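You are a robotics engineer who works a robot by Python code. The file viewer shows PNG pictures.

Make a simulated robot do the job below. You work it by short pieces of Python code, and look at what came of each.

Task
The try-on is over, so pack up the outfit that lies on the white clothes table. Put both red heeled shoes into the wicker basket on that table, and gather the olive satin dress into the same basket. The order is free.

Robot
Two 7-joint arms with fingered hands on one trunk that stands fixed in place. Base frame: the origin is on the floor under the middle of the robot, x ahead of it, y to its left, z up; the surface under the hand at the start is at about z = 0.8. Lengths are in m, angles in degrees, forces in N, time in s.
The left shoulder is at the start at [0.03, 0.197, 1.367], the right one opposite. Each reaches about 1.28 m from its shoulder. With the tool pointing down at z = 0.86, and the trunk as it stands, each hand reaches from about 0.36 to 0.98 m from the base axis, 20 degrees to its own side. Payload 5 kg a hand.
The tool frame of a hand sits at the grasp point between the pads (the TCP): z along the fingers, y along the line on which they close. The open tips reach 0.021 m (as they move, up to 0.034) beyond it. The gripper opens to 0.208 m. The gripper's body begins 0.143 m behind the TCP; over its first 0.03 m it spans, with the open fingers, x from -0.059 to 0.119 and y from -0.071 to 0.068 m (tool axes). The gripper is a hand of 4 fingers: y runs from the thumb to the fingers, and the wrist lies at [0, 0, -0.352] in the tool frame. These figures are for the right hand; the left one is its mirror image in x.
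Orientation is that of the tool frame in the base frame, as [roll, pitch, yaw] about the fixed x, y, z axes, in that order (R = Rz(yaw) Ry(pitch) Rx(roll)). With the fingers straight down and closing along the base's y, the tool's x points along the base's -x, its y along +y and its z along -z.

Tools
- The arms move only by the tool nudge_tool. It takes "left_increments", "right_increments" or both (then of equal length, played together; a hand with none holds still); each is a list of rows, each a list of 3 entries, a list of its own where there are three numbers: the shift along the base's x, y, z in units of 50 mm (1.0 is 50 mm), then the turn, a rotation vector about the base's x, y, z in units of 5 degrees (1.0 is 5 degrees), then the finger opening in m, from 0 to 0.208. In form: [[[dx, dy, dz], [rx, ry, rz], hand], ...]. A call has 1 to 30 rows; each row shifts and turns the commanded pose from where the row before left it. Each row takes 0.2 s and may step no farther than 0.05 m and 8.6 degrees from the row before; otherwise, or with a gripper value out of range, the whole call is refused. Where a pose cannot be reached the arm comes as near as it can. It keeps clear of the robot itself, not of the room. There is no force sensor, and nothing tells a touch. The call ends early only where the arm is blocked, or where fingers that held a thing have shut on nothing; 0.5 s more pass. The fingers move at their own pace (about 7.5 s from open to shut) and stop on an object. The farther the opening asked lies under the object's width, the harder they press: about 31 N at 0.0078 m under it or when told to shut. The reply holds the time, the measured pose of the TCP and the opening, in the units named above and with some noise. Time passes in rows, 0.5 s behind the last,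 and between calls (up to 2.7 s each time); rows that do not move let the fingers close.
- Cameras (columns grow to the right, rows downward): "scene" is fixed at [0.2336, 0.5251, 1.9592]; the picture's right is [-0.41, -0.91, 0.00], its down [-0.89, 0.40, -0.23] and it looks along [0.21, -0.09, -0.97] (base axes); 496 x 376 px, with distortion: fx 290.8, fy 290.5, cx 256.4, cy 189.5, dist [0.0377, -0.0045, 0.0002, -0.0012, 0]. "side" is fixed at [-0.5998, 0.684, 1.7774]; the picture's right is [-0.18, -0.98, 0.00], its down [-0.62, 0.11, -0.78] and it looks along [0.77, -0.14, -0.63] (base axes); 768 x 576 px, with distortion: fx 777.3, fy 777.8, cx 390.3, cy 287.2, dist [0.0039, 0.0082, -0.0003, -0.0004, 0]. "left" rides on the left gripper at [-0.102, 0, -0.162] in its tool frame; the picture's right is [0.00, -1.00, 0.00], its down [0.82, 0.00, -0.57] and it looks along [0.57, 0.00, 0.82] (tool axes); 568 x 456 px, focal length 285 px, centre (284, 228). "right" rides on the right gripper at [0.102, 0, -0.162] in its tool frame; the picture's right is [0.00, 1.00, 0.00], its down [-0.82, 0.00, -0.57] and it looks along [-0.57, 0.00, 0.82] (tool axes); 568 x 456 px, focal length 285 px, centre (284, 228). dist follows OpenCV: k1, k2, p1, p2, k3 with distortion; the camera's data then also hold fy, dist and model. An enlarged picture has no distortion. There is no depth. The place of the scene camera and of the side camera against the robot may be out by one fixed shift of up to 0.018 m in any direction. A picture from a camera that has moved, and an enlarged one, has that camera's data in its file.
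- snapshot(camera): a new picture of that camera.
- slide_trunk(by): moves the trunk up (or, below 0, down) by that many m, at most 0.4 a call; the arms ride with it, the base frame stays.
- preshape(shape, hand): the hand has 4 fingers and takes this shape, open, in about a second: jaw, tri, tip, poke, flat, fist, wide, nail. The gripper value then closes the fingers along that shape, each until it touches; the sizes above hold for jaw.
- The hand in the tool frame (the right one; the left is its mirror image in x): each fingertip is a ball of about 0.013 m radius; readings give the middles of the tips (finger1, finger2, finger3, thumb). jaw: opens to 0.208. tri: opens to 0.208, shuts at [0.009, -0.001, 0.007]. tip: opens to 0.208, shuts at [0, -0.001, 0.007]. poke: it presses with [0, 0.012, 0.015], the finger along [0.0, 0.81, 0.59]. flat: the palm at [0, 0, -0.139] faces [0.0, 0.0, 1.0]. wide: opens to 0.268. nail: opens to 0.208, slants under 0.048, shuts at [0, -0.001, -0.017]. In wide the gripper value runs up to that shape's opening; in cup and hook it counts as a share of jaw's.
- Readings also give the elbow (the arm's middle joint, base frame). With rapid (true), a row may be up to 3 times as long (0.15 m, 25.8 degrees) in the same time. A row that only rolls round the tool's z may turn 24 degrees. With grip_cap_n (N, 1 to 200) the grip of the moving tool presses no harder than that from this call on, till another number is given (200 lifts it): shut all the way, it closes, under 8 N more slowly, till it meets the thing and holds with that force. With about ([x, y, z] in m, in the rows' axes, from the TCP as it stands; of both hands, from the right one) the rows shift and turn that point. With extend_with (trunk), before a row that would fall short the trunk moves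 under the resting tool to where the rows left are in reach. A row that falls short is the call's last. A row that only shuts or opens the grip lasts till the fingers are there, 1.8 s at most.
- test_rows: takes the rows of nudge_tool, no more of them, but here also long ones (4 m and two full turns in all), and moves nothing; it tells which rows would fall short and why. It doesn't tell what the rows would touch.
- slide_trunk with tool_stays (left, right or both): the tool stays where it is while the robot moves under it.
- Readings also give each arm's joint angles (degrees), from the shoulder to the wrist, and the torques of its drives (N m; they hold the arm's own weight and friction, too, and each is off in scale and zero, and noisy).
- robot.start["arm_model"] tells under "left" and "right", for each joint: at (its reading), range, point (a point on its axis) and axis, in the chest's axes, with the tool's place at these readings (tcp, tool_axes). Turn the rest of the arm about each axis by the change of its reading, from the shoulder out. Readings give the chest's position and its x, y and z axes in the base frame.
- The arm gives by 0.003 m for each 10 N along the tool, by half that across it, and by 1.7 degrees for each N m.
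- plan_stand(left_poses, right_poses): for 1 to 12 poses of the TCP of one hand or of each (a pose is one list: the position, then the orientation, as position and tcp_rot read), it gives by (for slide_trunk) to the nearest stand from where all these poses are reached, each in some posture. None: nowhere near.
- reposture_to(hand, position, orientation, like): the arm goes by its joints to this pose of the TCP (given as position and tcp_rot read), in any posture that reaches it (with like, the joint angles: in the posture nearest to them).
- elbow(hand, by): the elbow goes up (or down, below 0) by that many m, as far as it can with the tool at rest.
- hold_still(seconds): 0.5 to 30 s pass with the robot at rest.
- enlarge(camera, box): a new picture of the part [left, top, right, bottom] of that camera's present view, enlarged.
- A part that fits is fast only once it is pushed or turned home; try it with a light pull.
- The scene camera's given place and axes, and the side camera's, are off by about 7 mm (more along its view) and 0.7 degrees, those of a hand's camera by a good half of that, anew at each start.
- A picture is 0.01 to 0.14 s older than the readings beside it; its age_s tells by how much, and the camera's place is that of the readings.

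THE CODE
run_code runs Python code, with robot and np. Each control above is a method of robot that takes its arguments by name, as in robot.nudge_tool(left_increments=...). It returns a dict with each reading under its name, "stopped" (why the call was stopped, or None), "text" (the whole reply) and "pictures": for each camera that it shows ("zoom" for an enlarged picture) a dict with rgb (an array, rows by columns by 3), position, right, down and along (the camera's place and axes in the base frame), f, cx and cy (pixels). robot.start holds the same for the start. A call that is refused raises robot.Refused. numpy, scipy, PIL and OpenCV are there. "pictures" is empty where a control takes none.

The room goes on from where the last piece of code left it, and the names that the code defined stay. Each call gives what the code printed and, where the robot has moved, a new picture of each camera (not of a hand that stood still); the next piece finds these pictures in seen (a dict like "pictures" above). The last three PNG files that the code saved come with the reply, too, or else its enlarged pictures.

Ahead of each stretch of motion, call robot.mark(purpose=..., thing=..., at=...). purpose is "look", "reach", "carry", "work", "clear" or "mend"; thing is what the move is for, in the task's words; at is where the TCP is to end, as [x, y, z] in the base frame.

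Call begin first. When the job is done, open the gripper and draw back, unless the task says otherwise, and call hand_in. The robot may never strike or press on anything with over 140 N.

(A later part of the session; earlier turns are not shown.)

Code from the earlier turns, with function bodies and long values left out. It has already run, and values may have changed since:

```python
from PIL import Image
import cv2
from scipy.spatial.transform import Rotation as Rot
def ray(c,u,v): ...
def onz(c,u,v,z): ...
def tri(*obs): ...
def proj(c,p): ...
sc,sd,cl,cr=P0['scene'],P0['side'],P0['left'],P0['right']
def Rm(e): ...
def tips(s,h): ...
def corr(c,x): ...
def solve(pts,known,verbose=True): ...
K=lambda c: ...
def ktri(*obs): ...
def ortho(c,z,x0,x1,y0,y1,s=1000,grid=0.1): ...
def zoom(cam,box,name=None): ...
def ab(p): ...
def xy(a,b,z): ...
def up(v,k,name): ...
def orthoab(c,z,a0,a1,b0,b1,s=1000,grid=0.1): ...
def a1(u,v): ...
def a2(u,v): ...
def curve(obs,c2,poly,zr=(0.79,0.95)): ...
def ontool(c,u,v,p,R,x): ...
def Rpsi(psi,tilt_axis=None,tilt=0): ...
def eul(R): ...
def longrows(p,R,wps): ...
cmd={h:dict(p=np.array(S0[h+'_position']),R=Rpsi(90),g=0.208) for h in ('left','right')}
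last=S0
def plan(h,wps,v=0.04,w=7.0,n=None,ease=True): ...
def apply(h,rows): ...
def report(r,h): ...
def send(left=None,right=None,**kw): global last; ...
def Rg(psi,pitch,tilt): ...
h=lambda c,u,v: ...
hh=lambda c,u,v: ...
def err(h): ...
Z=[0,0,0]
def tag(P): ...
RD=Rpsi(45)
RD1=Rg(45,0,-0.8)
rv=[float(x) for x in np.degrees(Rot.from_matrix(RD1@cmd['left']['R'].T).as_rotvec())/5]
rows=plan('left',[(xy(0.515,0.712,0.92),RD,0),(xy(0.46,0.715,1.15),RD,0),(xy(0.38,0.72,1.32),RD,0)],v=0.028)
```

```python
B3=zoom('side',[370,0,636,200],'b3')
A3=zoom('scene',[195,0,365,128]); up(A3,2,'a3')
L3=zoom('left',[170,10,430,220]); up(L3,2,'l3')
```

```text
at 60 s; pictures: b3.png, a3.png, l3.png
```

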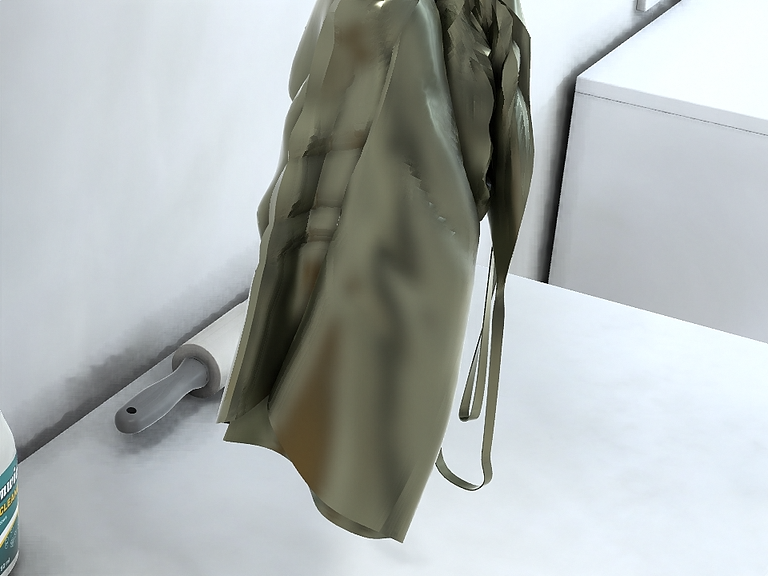

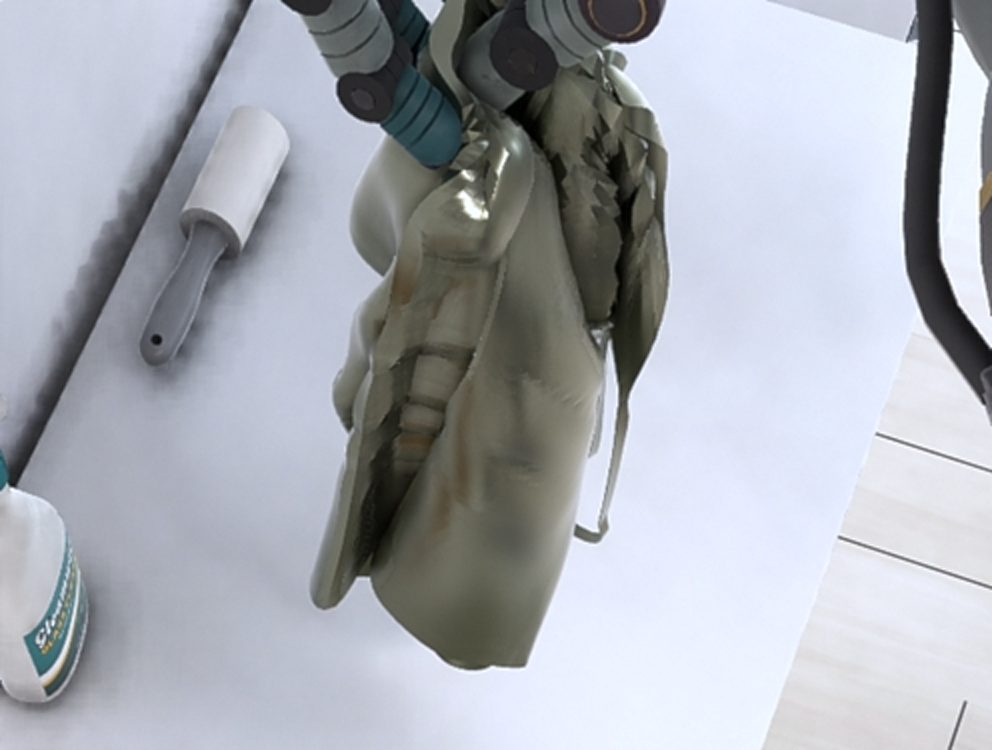

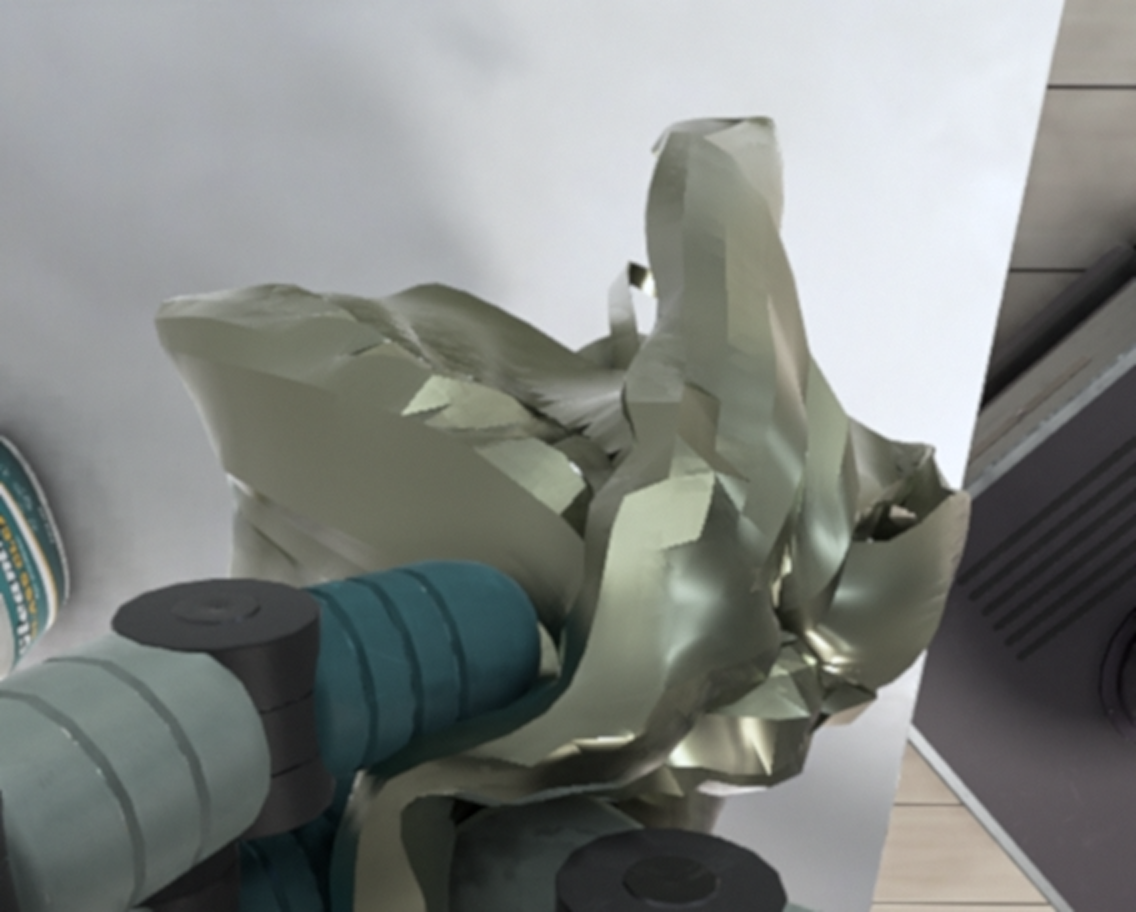

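```python
tcp=ab(last['left_position'])
low=[]
for n,o in dict(hemcorner=[hh(A3,527,666),(B3,402,542)],strap=[hh(A3,598,538),(B3,477,488)],strap2=[hh(A3,594,452),(B3,470,418)],hemL=[hh(A3,322,606),(B3,221,421)],hemM=[hh(A3,365,574),(B3,225,440)]).items():
    p,e=ktri(*o);print(n,(ab(p)-tcp).round(3),e); low.append(tcp[2]-p[2])
hang=float(np.clip(max(low[:2]),0.42,0.50)); zc=0.93+hang+0.04; print(hang,zc)
rows=plan('left',[(xy(0.27,0.728,zc-0.005),RD,0),(xy(0.0,0.745,zc),RD,0),(xy(-0.10,0.752,zc-0.02),RD,0)],v=0.025)
t=robot.test_rows(left_increments=rows)['text'];print(len(rows),t)
if t.startswith('every'):
    robot.mark(purpose='carry',thing='olive satin dress',at=[float(x) for x in xy(-0.105,0.75,0.92)])
    r=send(left=rows)
```

```text
hemcorner [-0.06  -0.082 -0.387] [0.0004, 0.0004]
strap [ 0.044 -0.092 -0.39 ] [0.0033, 0.0033]
strap2 [ 0.076 -0.07  -0.354] [0.0067, 0.0067]
hemL [-0.109  0.039 -0.307] [0.0008, 0.0008]
hemM [-0.072  0.04  -0.338] [0.0151, 0.0151]
0.42 1.3900000000000001
23 every row is in reach
left fingertips at the last pose, as now bent (base frame): [[0.489, 0.577, 1.369], [0.477, 0.617, 1.362], [0.436, 0.629, 1.369], [0.456, 0.595, 1.371]]
left t 69.6 stopped None ab [-0.0992  0.7512  1.3731] err [-0.     -0.0012  0.0031] rot err [-0.1  0.1 -0.1] w 0.0
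  tips [[-0.0368, 0.0037, 0.0036], [-0.0002, 0.022, 0.011], [0.0377, 0.0022, 0.0043], [0.0004, -0.0075, 0.0019]]
  q [19.8, 1.2, -11.3, 94.3, -17.4, 74.5, 17.0] tau [-7.05, -32.44, 7.51, -20.43, 0.21, 0.08, -0.03]
at 70 s; pictures: scene, left, side
```

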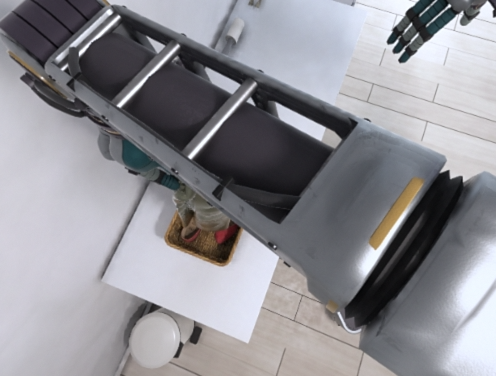

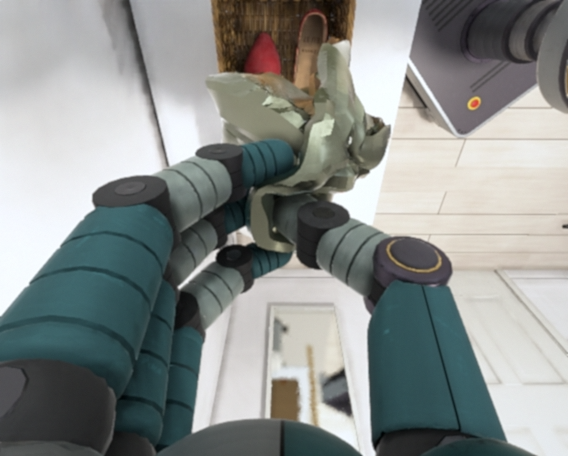

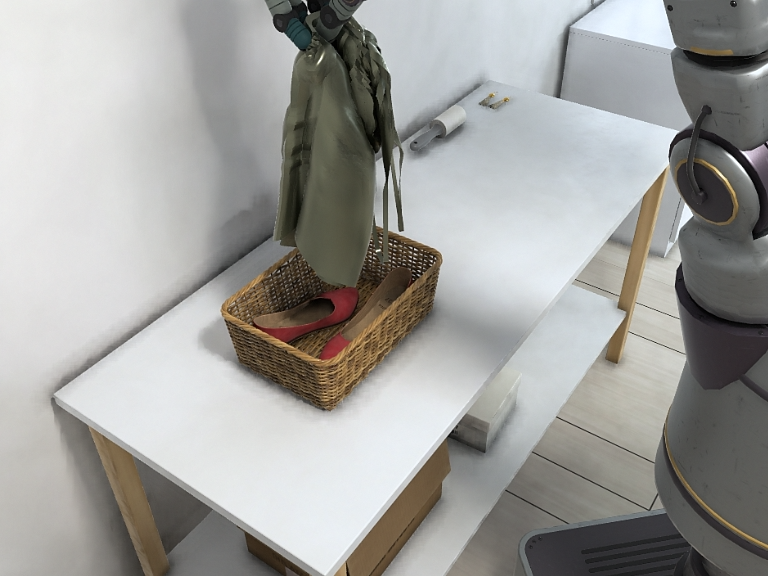

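```python
robot.mark(purpose='carry',thing='olive satin dress',at=[float(x) for x in xy(-0.105,0.75,0.92)])
r=send(left=plan('left',[(xy(-0.105,0.776,1.32),RD,0),(xy(-0.105,0.772,1.24),RD,0),(xy(-0.09,0.762,1.16),RD,0)],v=0.02))
B3=zoom('side',[180,120,480,420],'b3')
```

```text
left t 74.0 stopped None ab [-0.0909  0.76    1.1635] err [-0.0021 -0.0008  0.0035] rot err [-0.1  0.1 -0.1] w 0.0
  tips [[-0.0368, 0.0037, 0.0036], [-0.0002, 0.022, 0.011], [0.0377, 0.0022, 0.0043], [0.0004, -0.0075, 0.0019]]
  q [23.8, 12.4, -14.8, 107.3, -16.5, 49.5, 16.6] tau [-8.65, -38.15, 5.72, -17.27, 0.21, -0.08, -0.02]
at 75 s; pictures: scene, left, side, b3.png
```

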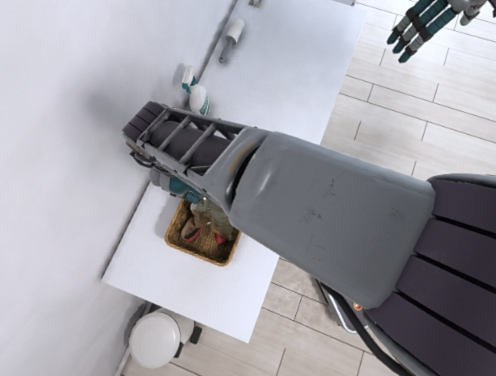

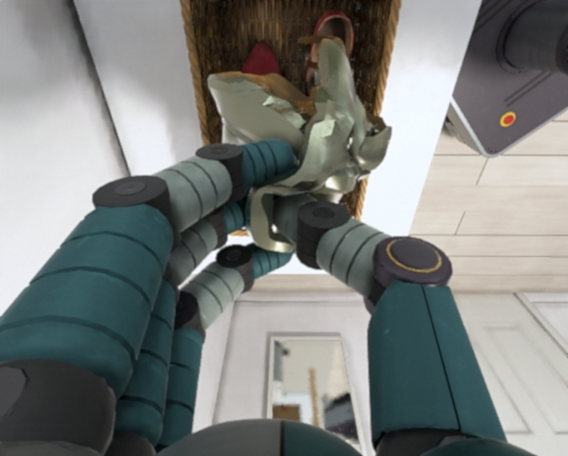

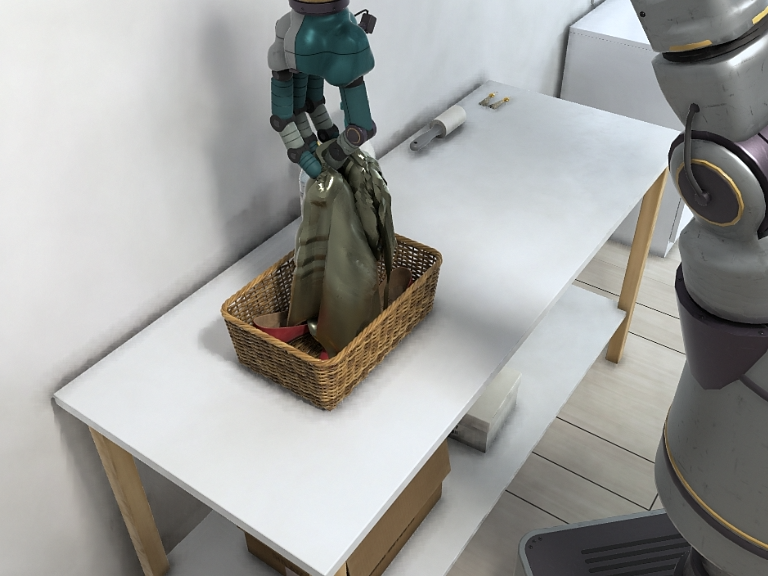

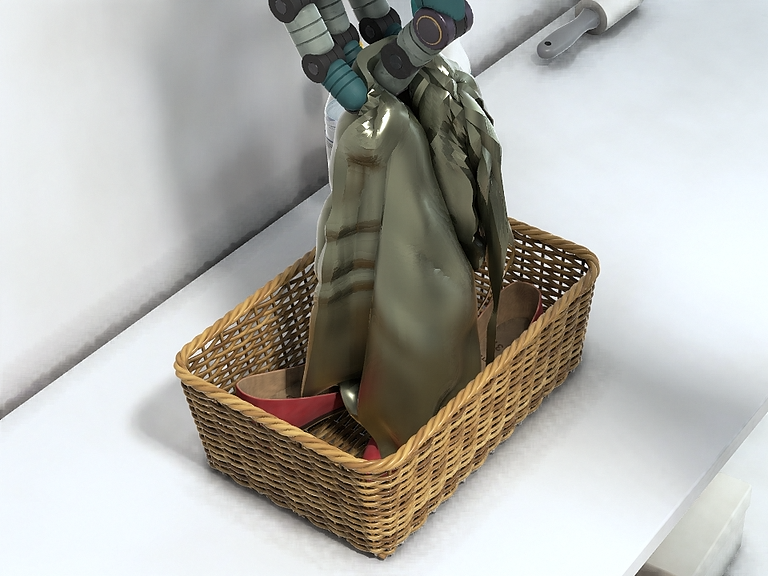

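```python
robot.mark(purpose='carry',thing='olive satin dress',at=[float(x) for x in xy(-0.08,0.755,0.91)])
r=send(left=plan('left',[(xy(-0.068,0.765,1.09),RD,0),(xy(-0.062,0.765,1.02),RD,0)],v=0.018))
B3=zoom('side',[190,170,470,420],'b3')
```

```text
left t 77.5 stopped None ab [-0.0603  0.7636  1.023 ] err [ 0.0002 -0.0022  0.003 ] rot err [-0.2  0.2 -0.1] w 0.0
  tips [[-0.0368, 0.0037, 0.0036], [-0.0002, 0.022, 0.011], [0.0377, 0.0022, 0.0043], [0.0004, -0.0075, 0.0019]]
  q [26.8, 24.9, -13.6, 109.4, -17.2, 34.9, 19.6] tau [-11.06, -42.25, 3.61, -12.96, 0.01, -0.1, -0.06]
at 78 s; pictures: scene, left, side, b3.png
```

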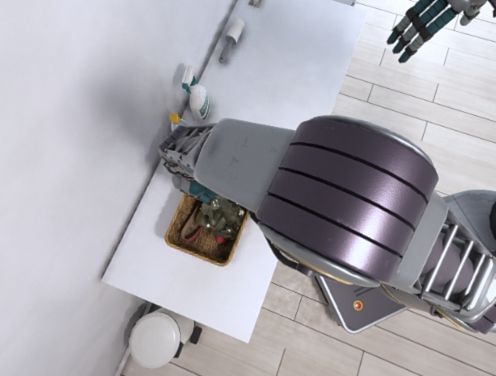

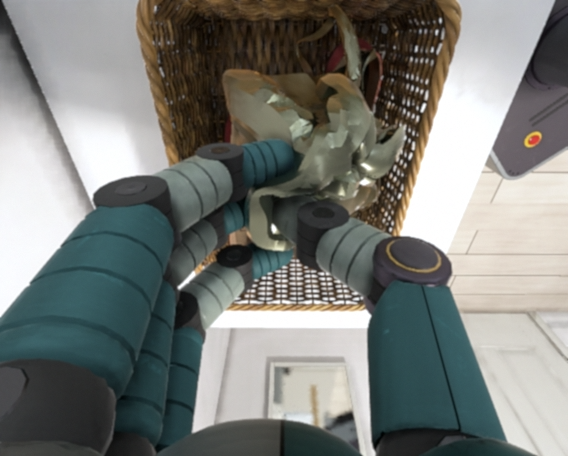

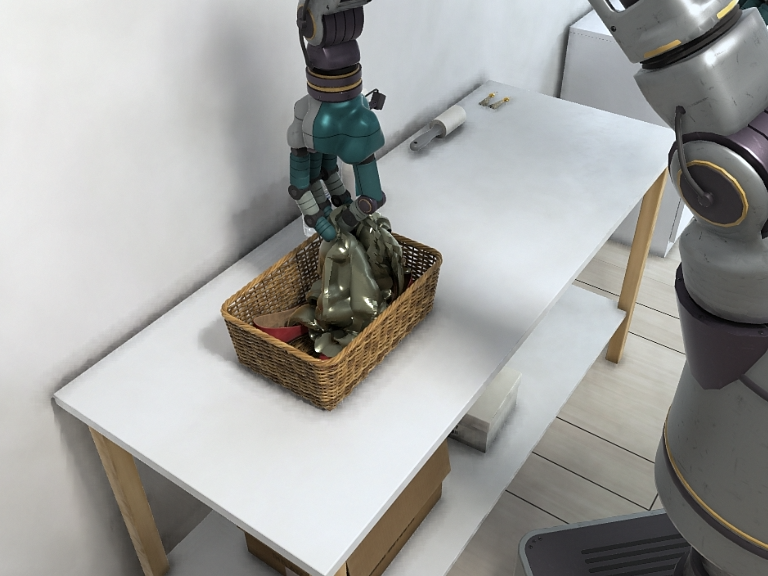

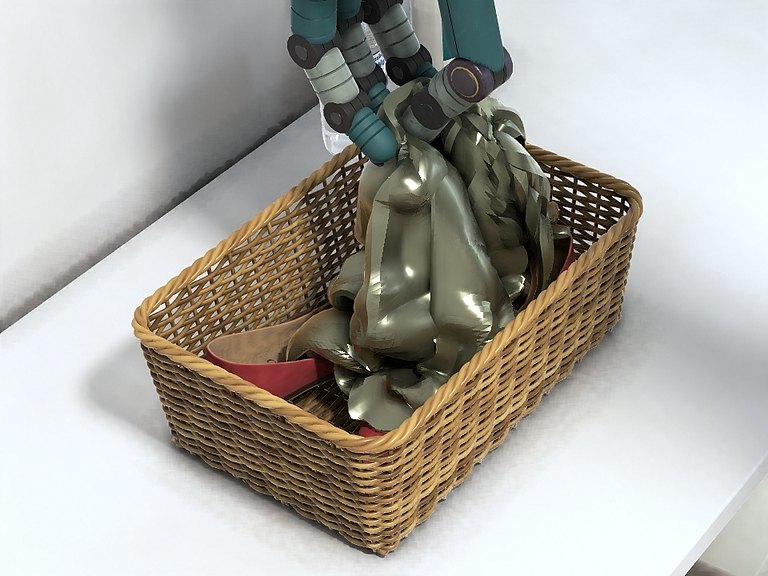

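```python
robot.mark(purpose='carry',thing='olive satin dress',at=[float(x) for x in xy(-0.075,0.772,0.897)])
r=send(left=plan('left',[(xy(-0.066,0.772,0.955),RD,0),(xy(-0.075,0.772,0.894),RD,0)],v=0.016))
B3=zoom('side',[190,170,470,420],'b3')
```

```text
left t 79.9 stopped None ab [-0.0739  0.7708  0.8983] err [-0.0001 -0.0016  0.0043] rot err [-0.3  0.1 -0.1] w 0.0
  tips [[-0.0366, 0.0016, 0.004], [-0.0002, 0.0231, 0.011], [0.0377, 0.0022, 0.0043], [-0.0001, -0.0056, 0.0026]]
  q [31.8, 37.4, -13.4, 106.4, -16.1, 24.5, 17.4] tau [-11.1, -45.26, 1.91, -9.13, 0.03, 0.02, -0.07]
at 80 s; pictures: scene, left, side, b3.png
```

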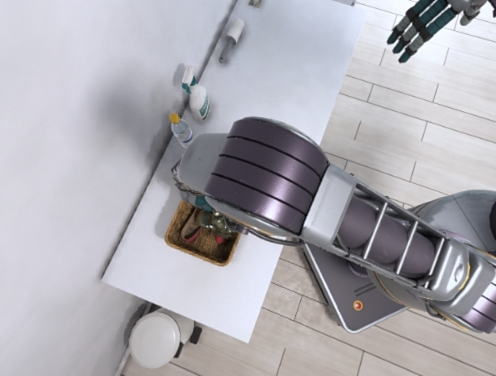

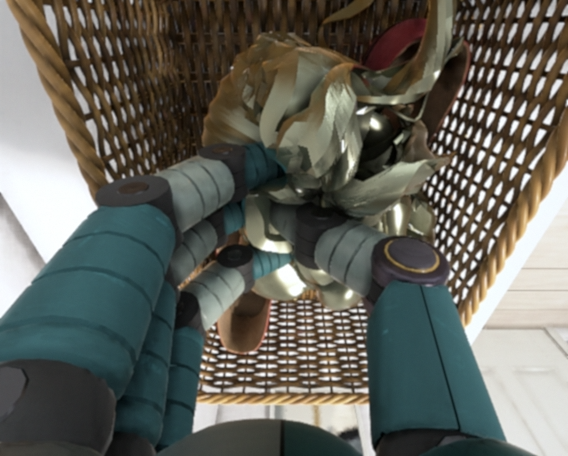

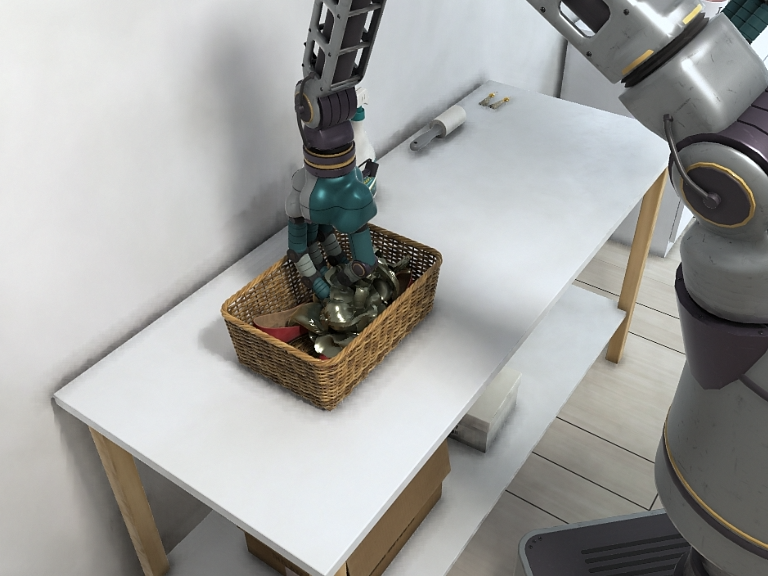

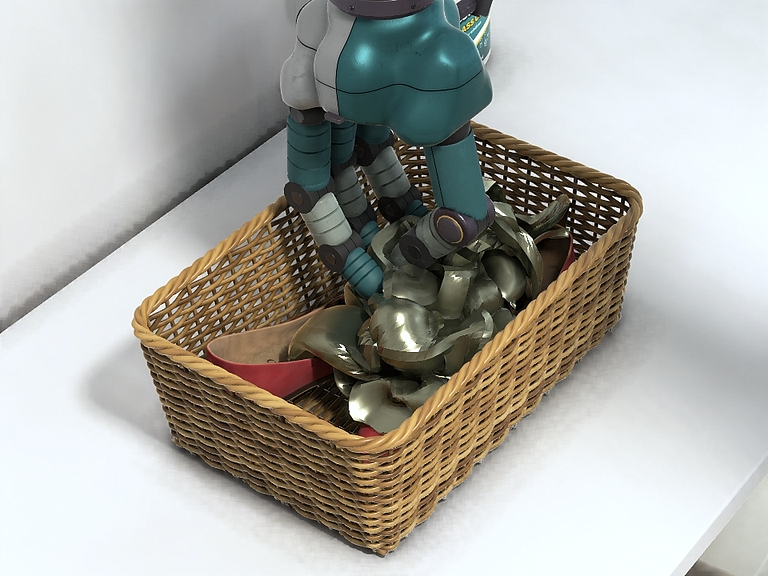

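```python
robot.mark(purpose='clear',thing='olive satin dress',at=[float(x) for x in xy(-0.075,0.76,1.03)])
r=send(left=[[Z,Z,0.06]]+plan('left',[(xy(-0.075,0.767,0.935),RD,0.075),(xy(-0.075,0.76,1.03),RD,0.11)],v=0.014))
B3=zoom('side',[190,170,470,420],'b3')
```

```text
left t 84.0 stopped None ab [-0.0731  0.7593  1.0305] err [ 0.0008 -0.0018  0.0005] rot err [-0.2  0.2 -0.1] w 0.1095
  tips [[-0.0366, 0.0675, 0.0091], [-0.0002, 0.0682, 0.008], [0.037, 0.0676, 0.0088], [0.0006, -0.0693, 0.0063]]
  q [26.6, 23.5, -14.7, 110.2, -16.4, 35.3, 17.9] tau [-9.57, -40.67, 4.27, -14.98, 0.27, -0.21, 0.01]
at 84 s; pictures: scene, left, side, b3.png
```

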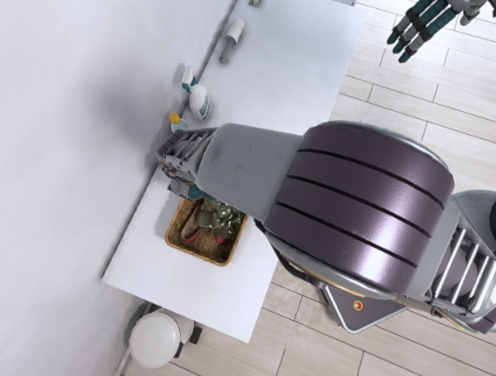

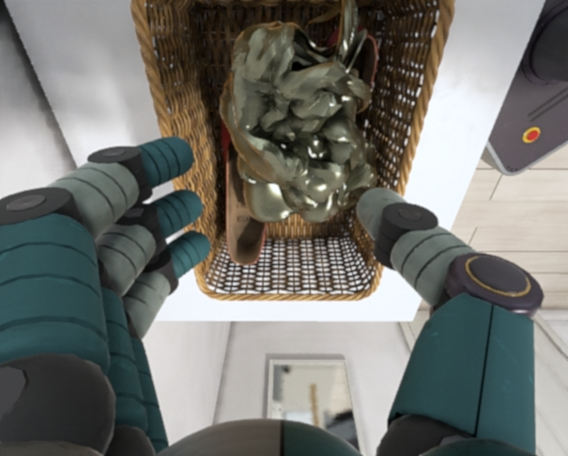

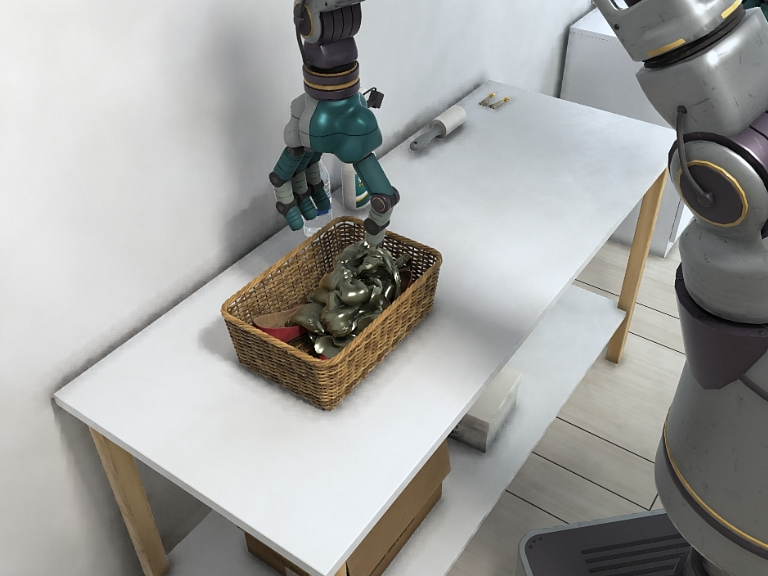

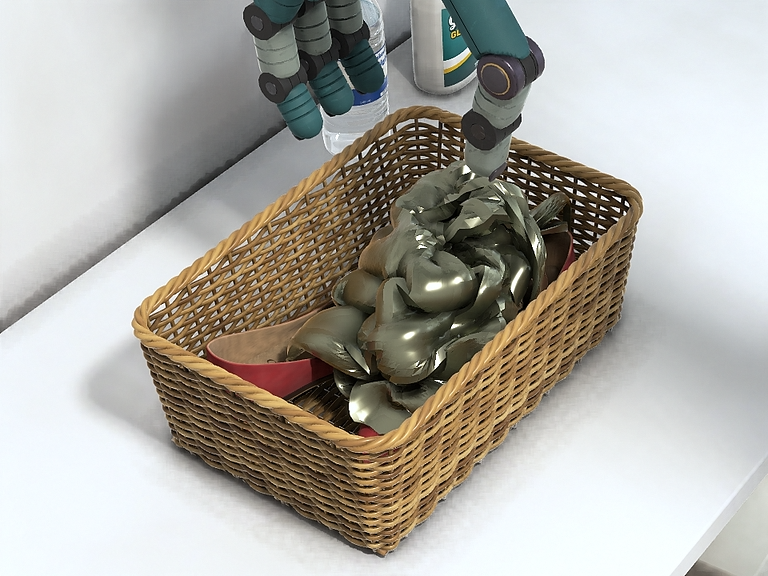

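```python
B3=zoom('side',[280,225,440,365],'b3')
L3=zoom('left',[170,0,440,230]); up(L3,2,'l3')
A3=zoom('scene',[160,185,270,270]); up(A3,2,'a3')
```

```text
at 84 s; pictures: b3.png, l3.png, a3.png
```

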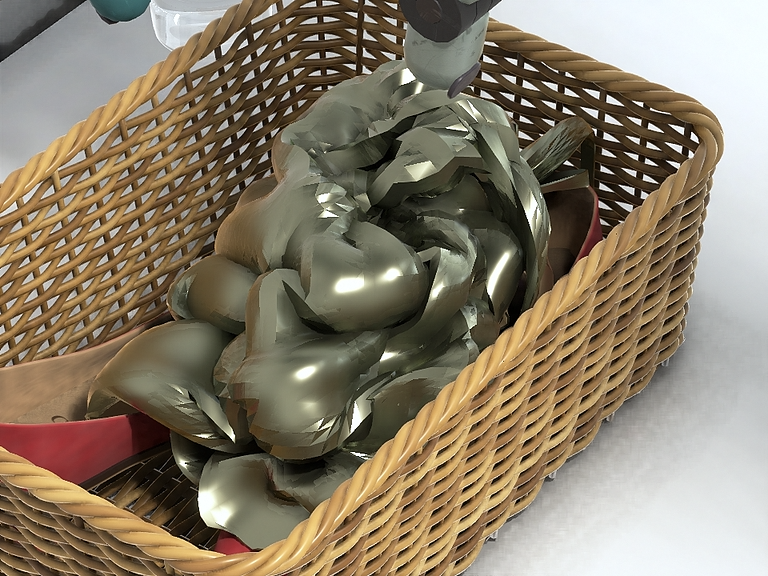

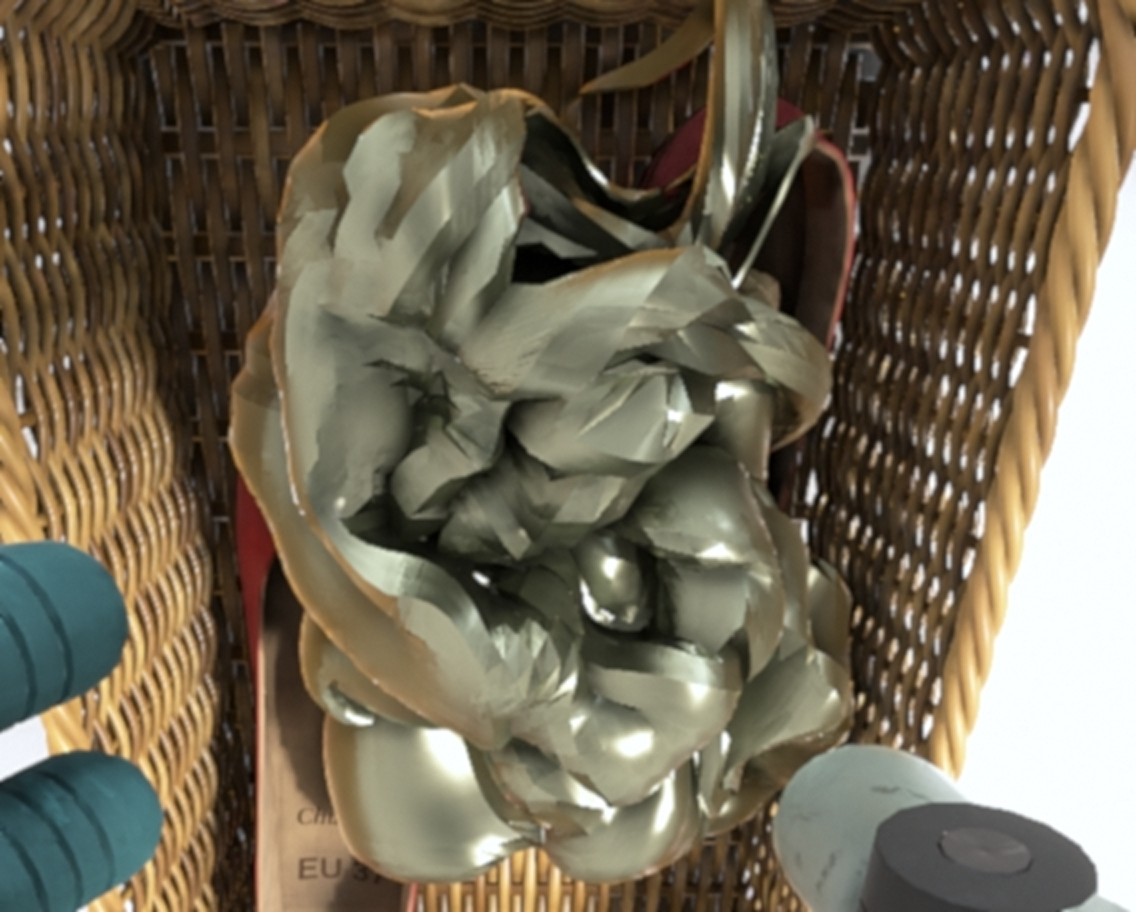

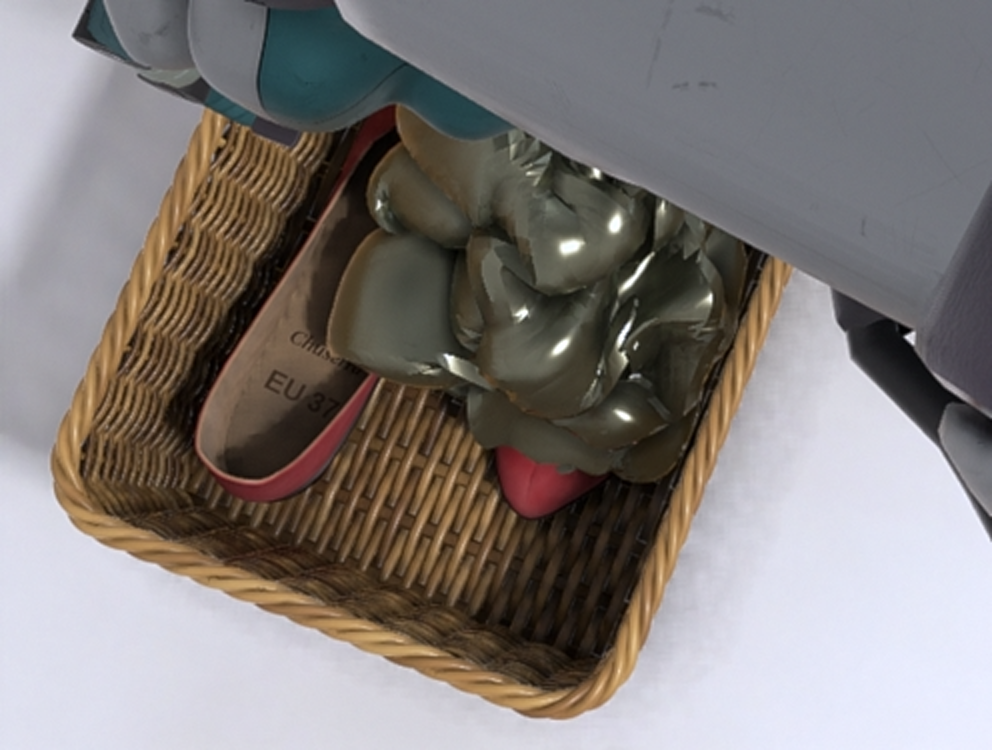

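```python
for n,o in dict(far=[hh(L3,410,115),(B3,398,64)],mid=[hh(L3,640,365),(B3,420,128)],mid2=[hh(L3,690,250),(B3,470,100)],ruche=[hh(L3,520,665),(B3,325,197),hh(A3,528,160)],lobe=[hh(L3,640,720),(B3,365,255),hh(A3,590,225)],strap=[hh(L3,808,120),(B3,587,172)],strap2=[hh(L3,745,5),(B3,575,120)]).items():
    p,e=ktri(*o);print(n,ab(p).round(3),e)
im=B3['rgb'].copy()
for q in [(410,125),(640,365),(690,255),(520,665),(330,350),(640,720)]:
    for z,col in ((0.89,(0,255,0)),(0.91,(255,255,0)),(0.93,(255,0,0)),(0.95,(255,0,255))):
        u=proj(K(B3),onz(K(L3),*hh(L3,*q)[1:],z)); cv2.circle(im,tuple(int(x) for x in u),3,col,-1)
Image.fromarray(im).save('b3.png')
```

```text
far [0.025 0.777 0.926] [0.0069, 0.0069]
mid [-0.019  0.73   0.937] [0.0084, 0.0084]
mid2 [0.003 0.721 0.943] [0.0067, 0.0067]
ruche [-0.083  0.744  0.932] [0.003, 0.001, 0.0036]
lobe [-0.099  0.712  0.927] [0.0039, 0.0006, 0.0038]
strap [0.029 0.686 0.901] [0.0012, 0.0012]
strap2 [0.047 0.704 0.911] [0.0007, 0.0007]
at 84 s; pictures: b3.png
```

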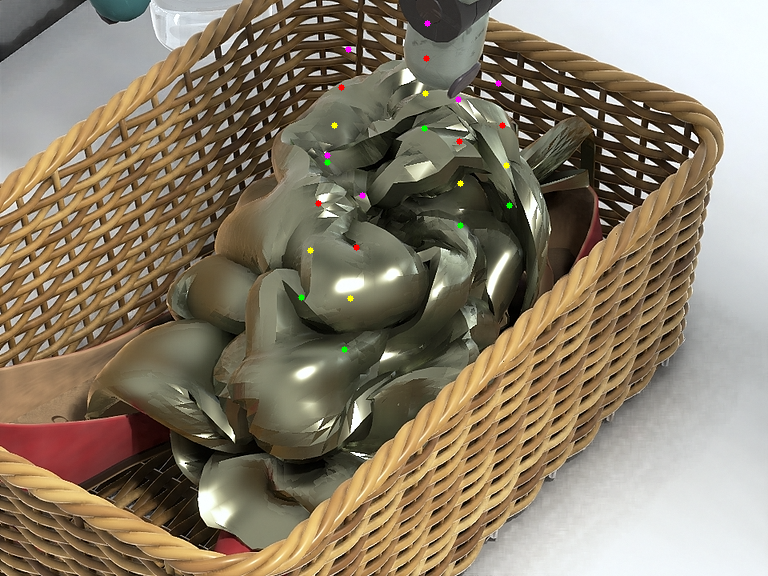

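```python
END=xy(0.16,0.58,1.17)
rows=plan('left',[(END,RD,0.208)],v=0.025)
print(len(rows),robot.test_rows(left_increments=rows)['text'])
robot.mark(purpose='clear',thing='olive satin dress',at=[float(x) for x in END])
r=send(left=rows)
A3=zoom('scene',[140,145,290,275]); up(A3,2,'a3')
now=robot.snapshot(camera='side')['pictures']['side']
Image.fromarray(((now['rgb'].astype(int)+sd['rgb'])//2).astype(np.uint8)).save('blend.png')
B3=zoom('side',[190,170,470,420],'b3')
```

```text
16 every row is in reach
left fingertips at the last pose, as now bent (base frame): [[0.597, 0.316, 1.163], [0.572, 0.343, 1.164], [0.545, 0.368, 1.163], [0.474, 0.245, 1.166]]
left t 88.3 stopped None ab [0.1621 0.5776 1.1733] err [-0.0002 -0.0032  0.0033] rot err [-0.2  0.2 -0.1] w 0.2077
  tips [[-0.0368, 0.1173, 0.0078], [0.0003, 0.1166, 0.0084], [0.0365, 0.1165, 0.0092], [0.0003, -0.1194, 0.0057]]
  q [-4.0, 12.2, -9.2, 121.6, -24.7, 47.3, 57.0] tau [-8.7, -27.83, 7.78, -16.37, 0.06, -0.11, 0.08]
at 88 s; pictures: scene, left, side, a3.png, blend.png, b3.png
```

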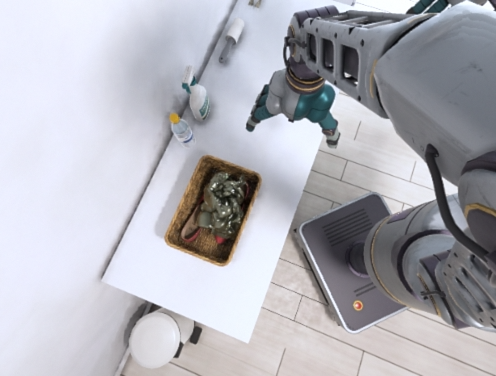

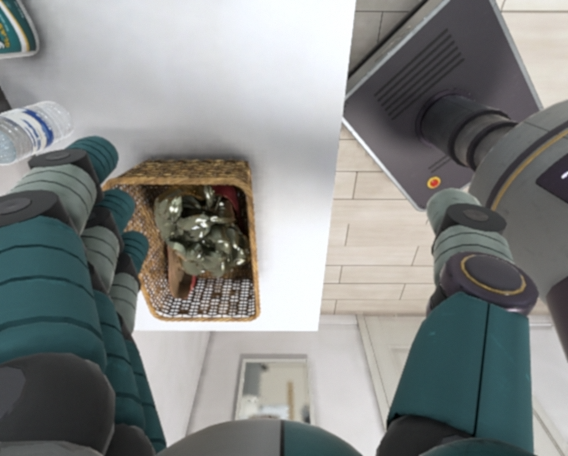

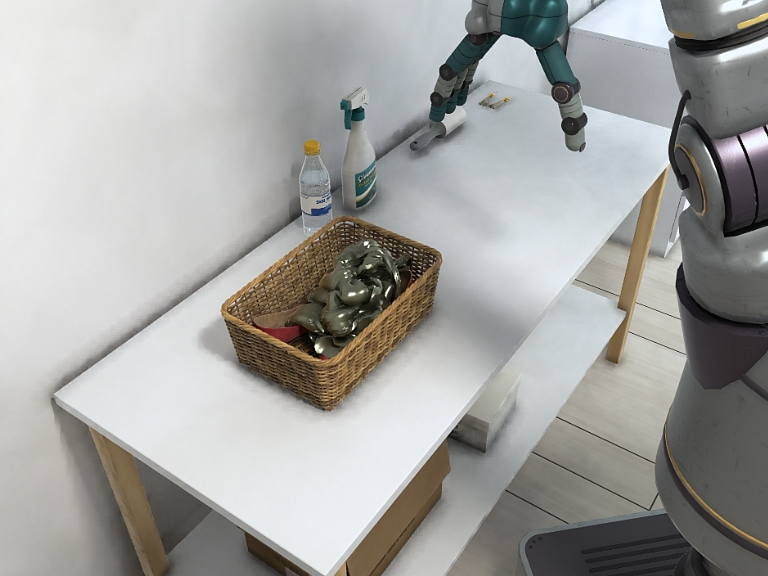

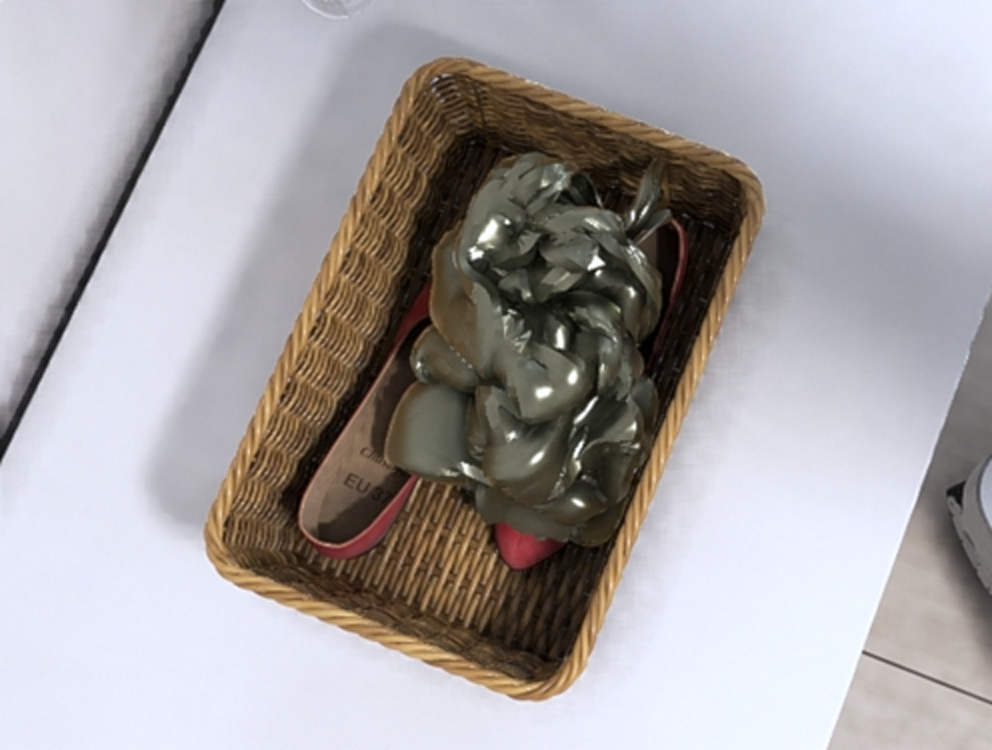

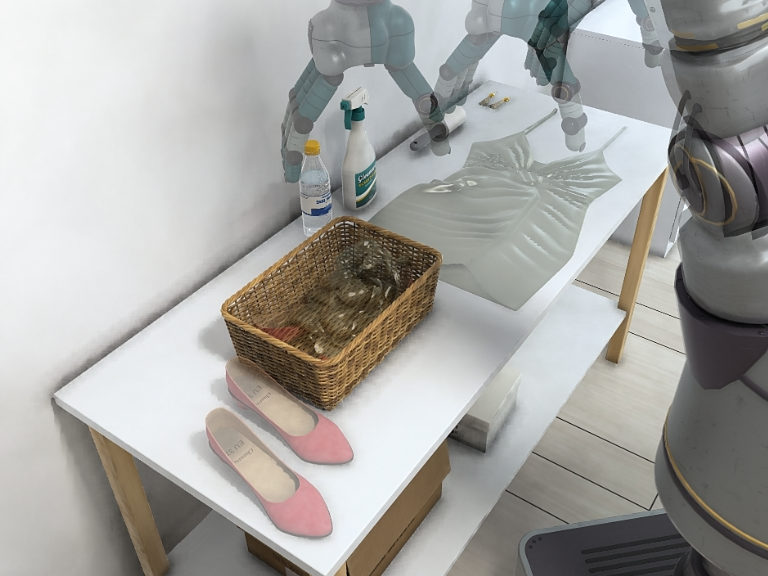

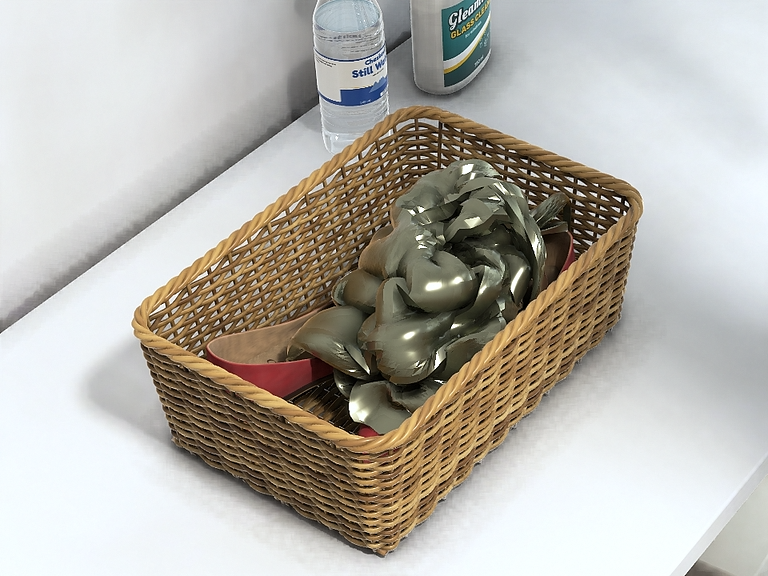

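Request:
hand_in()

```text
Handed in.
```

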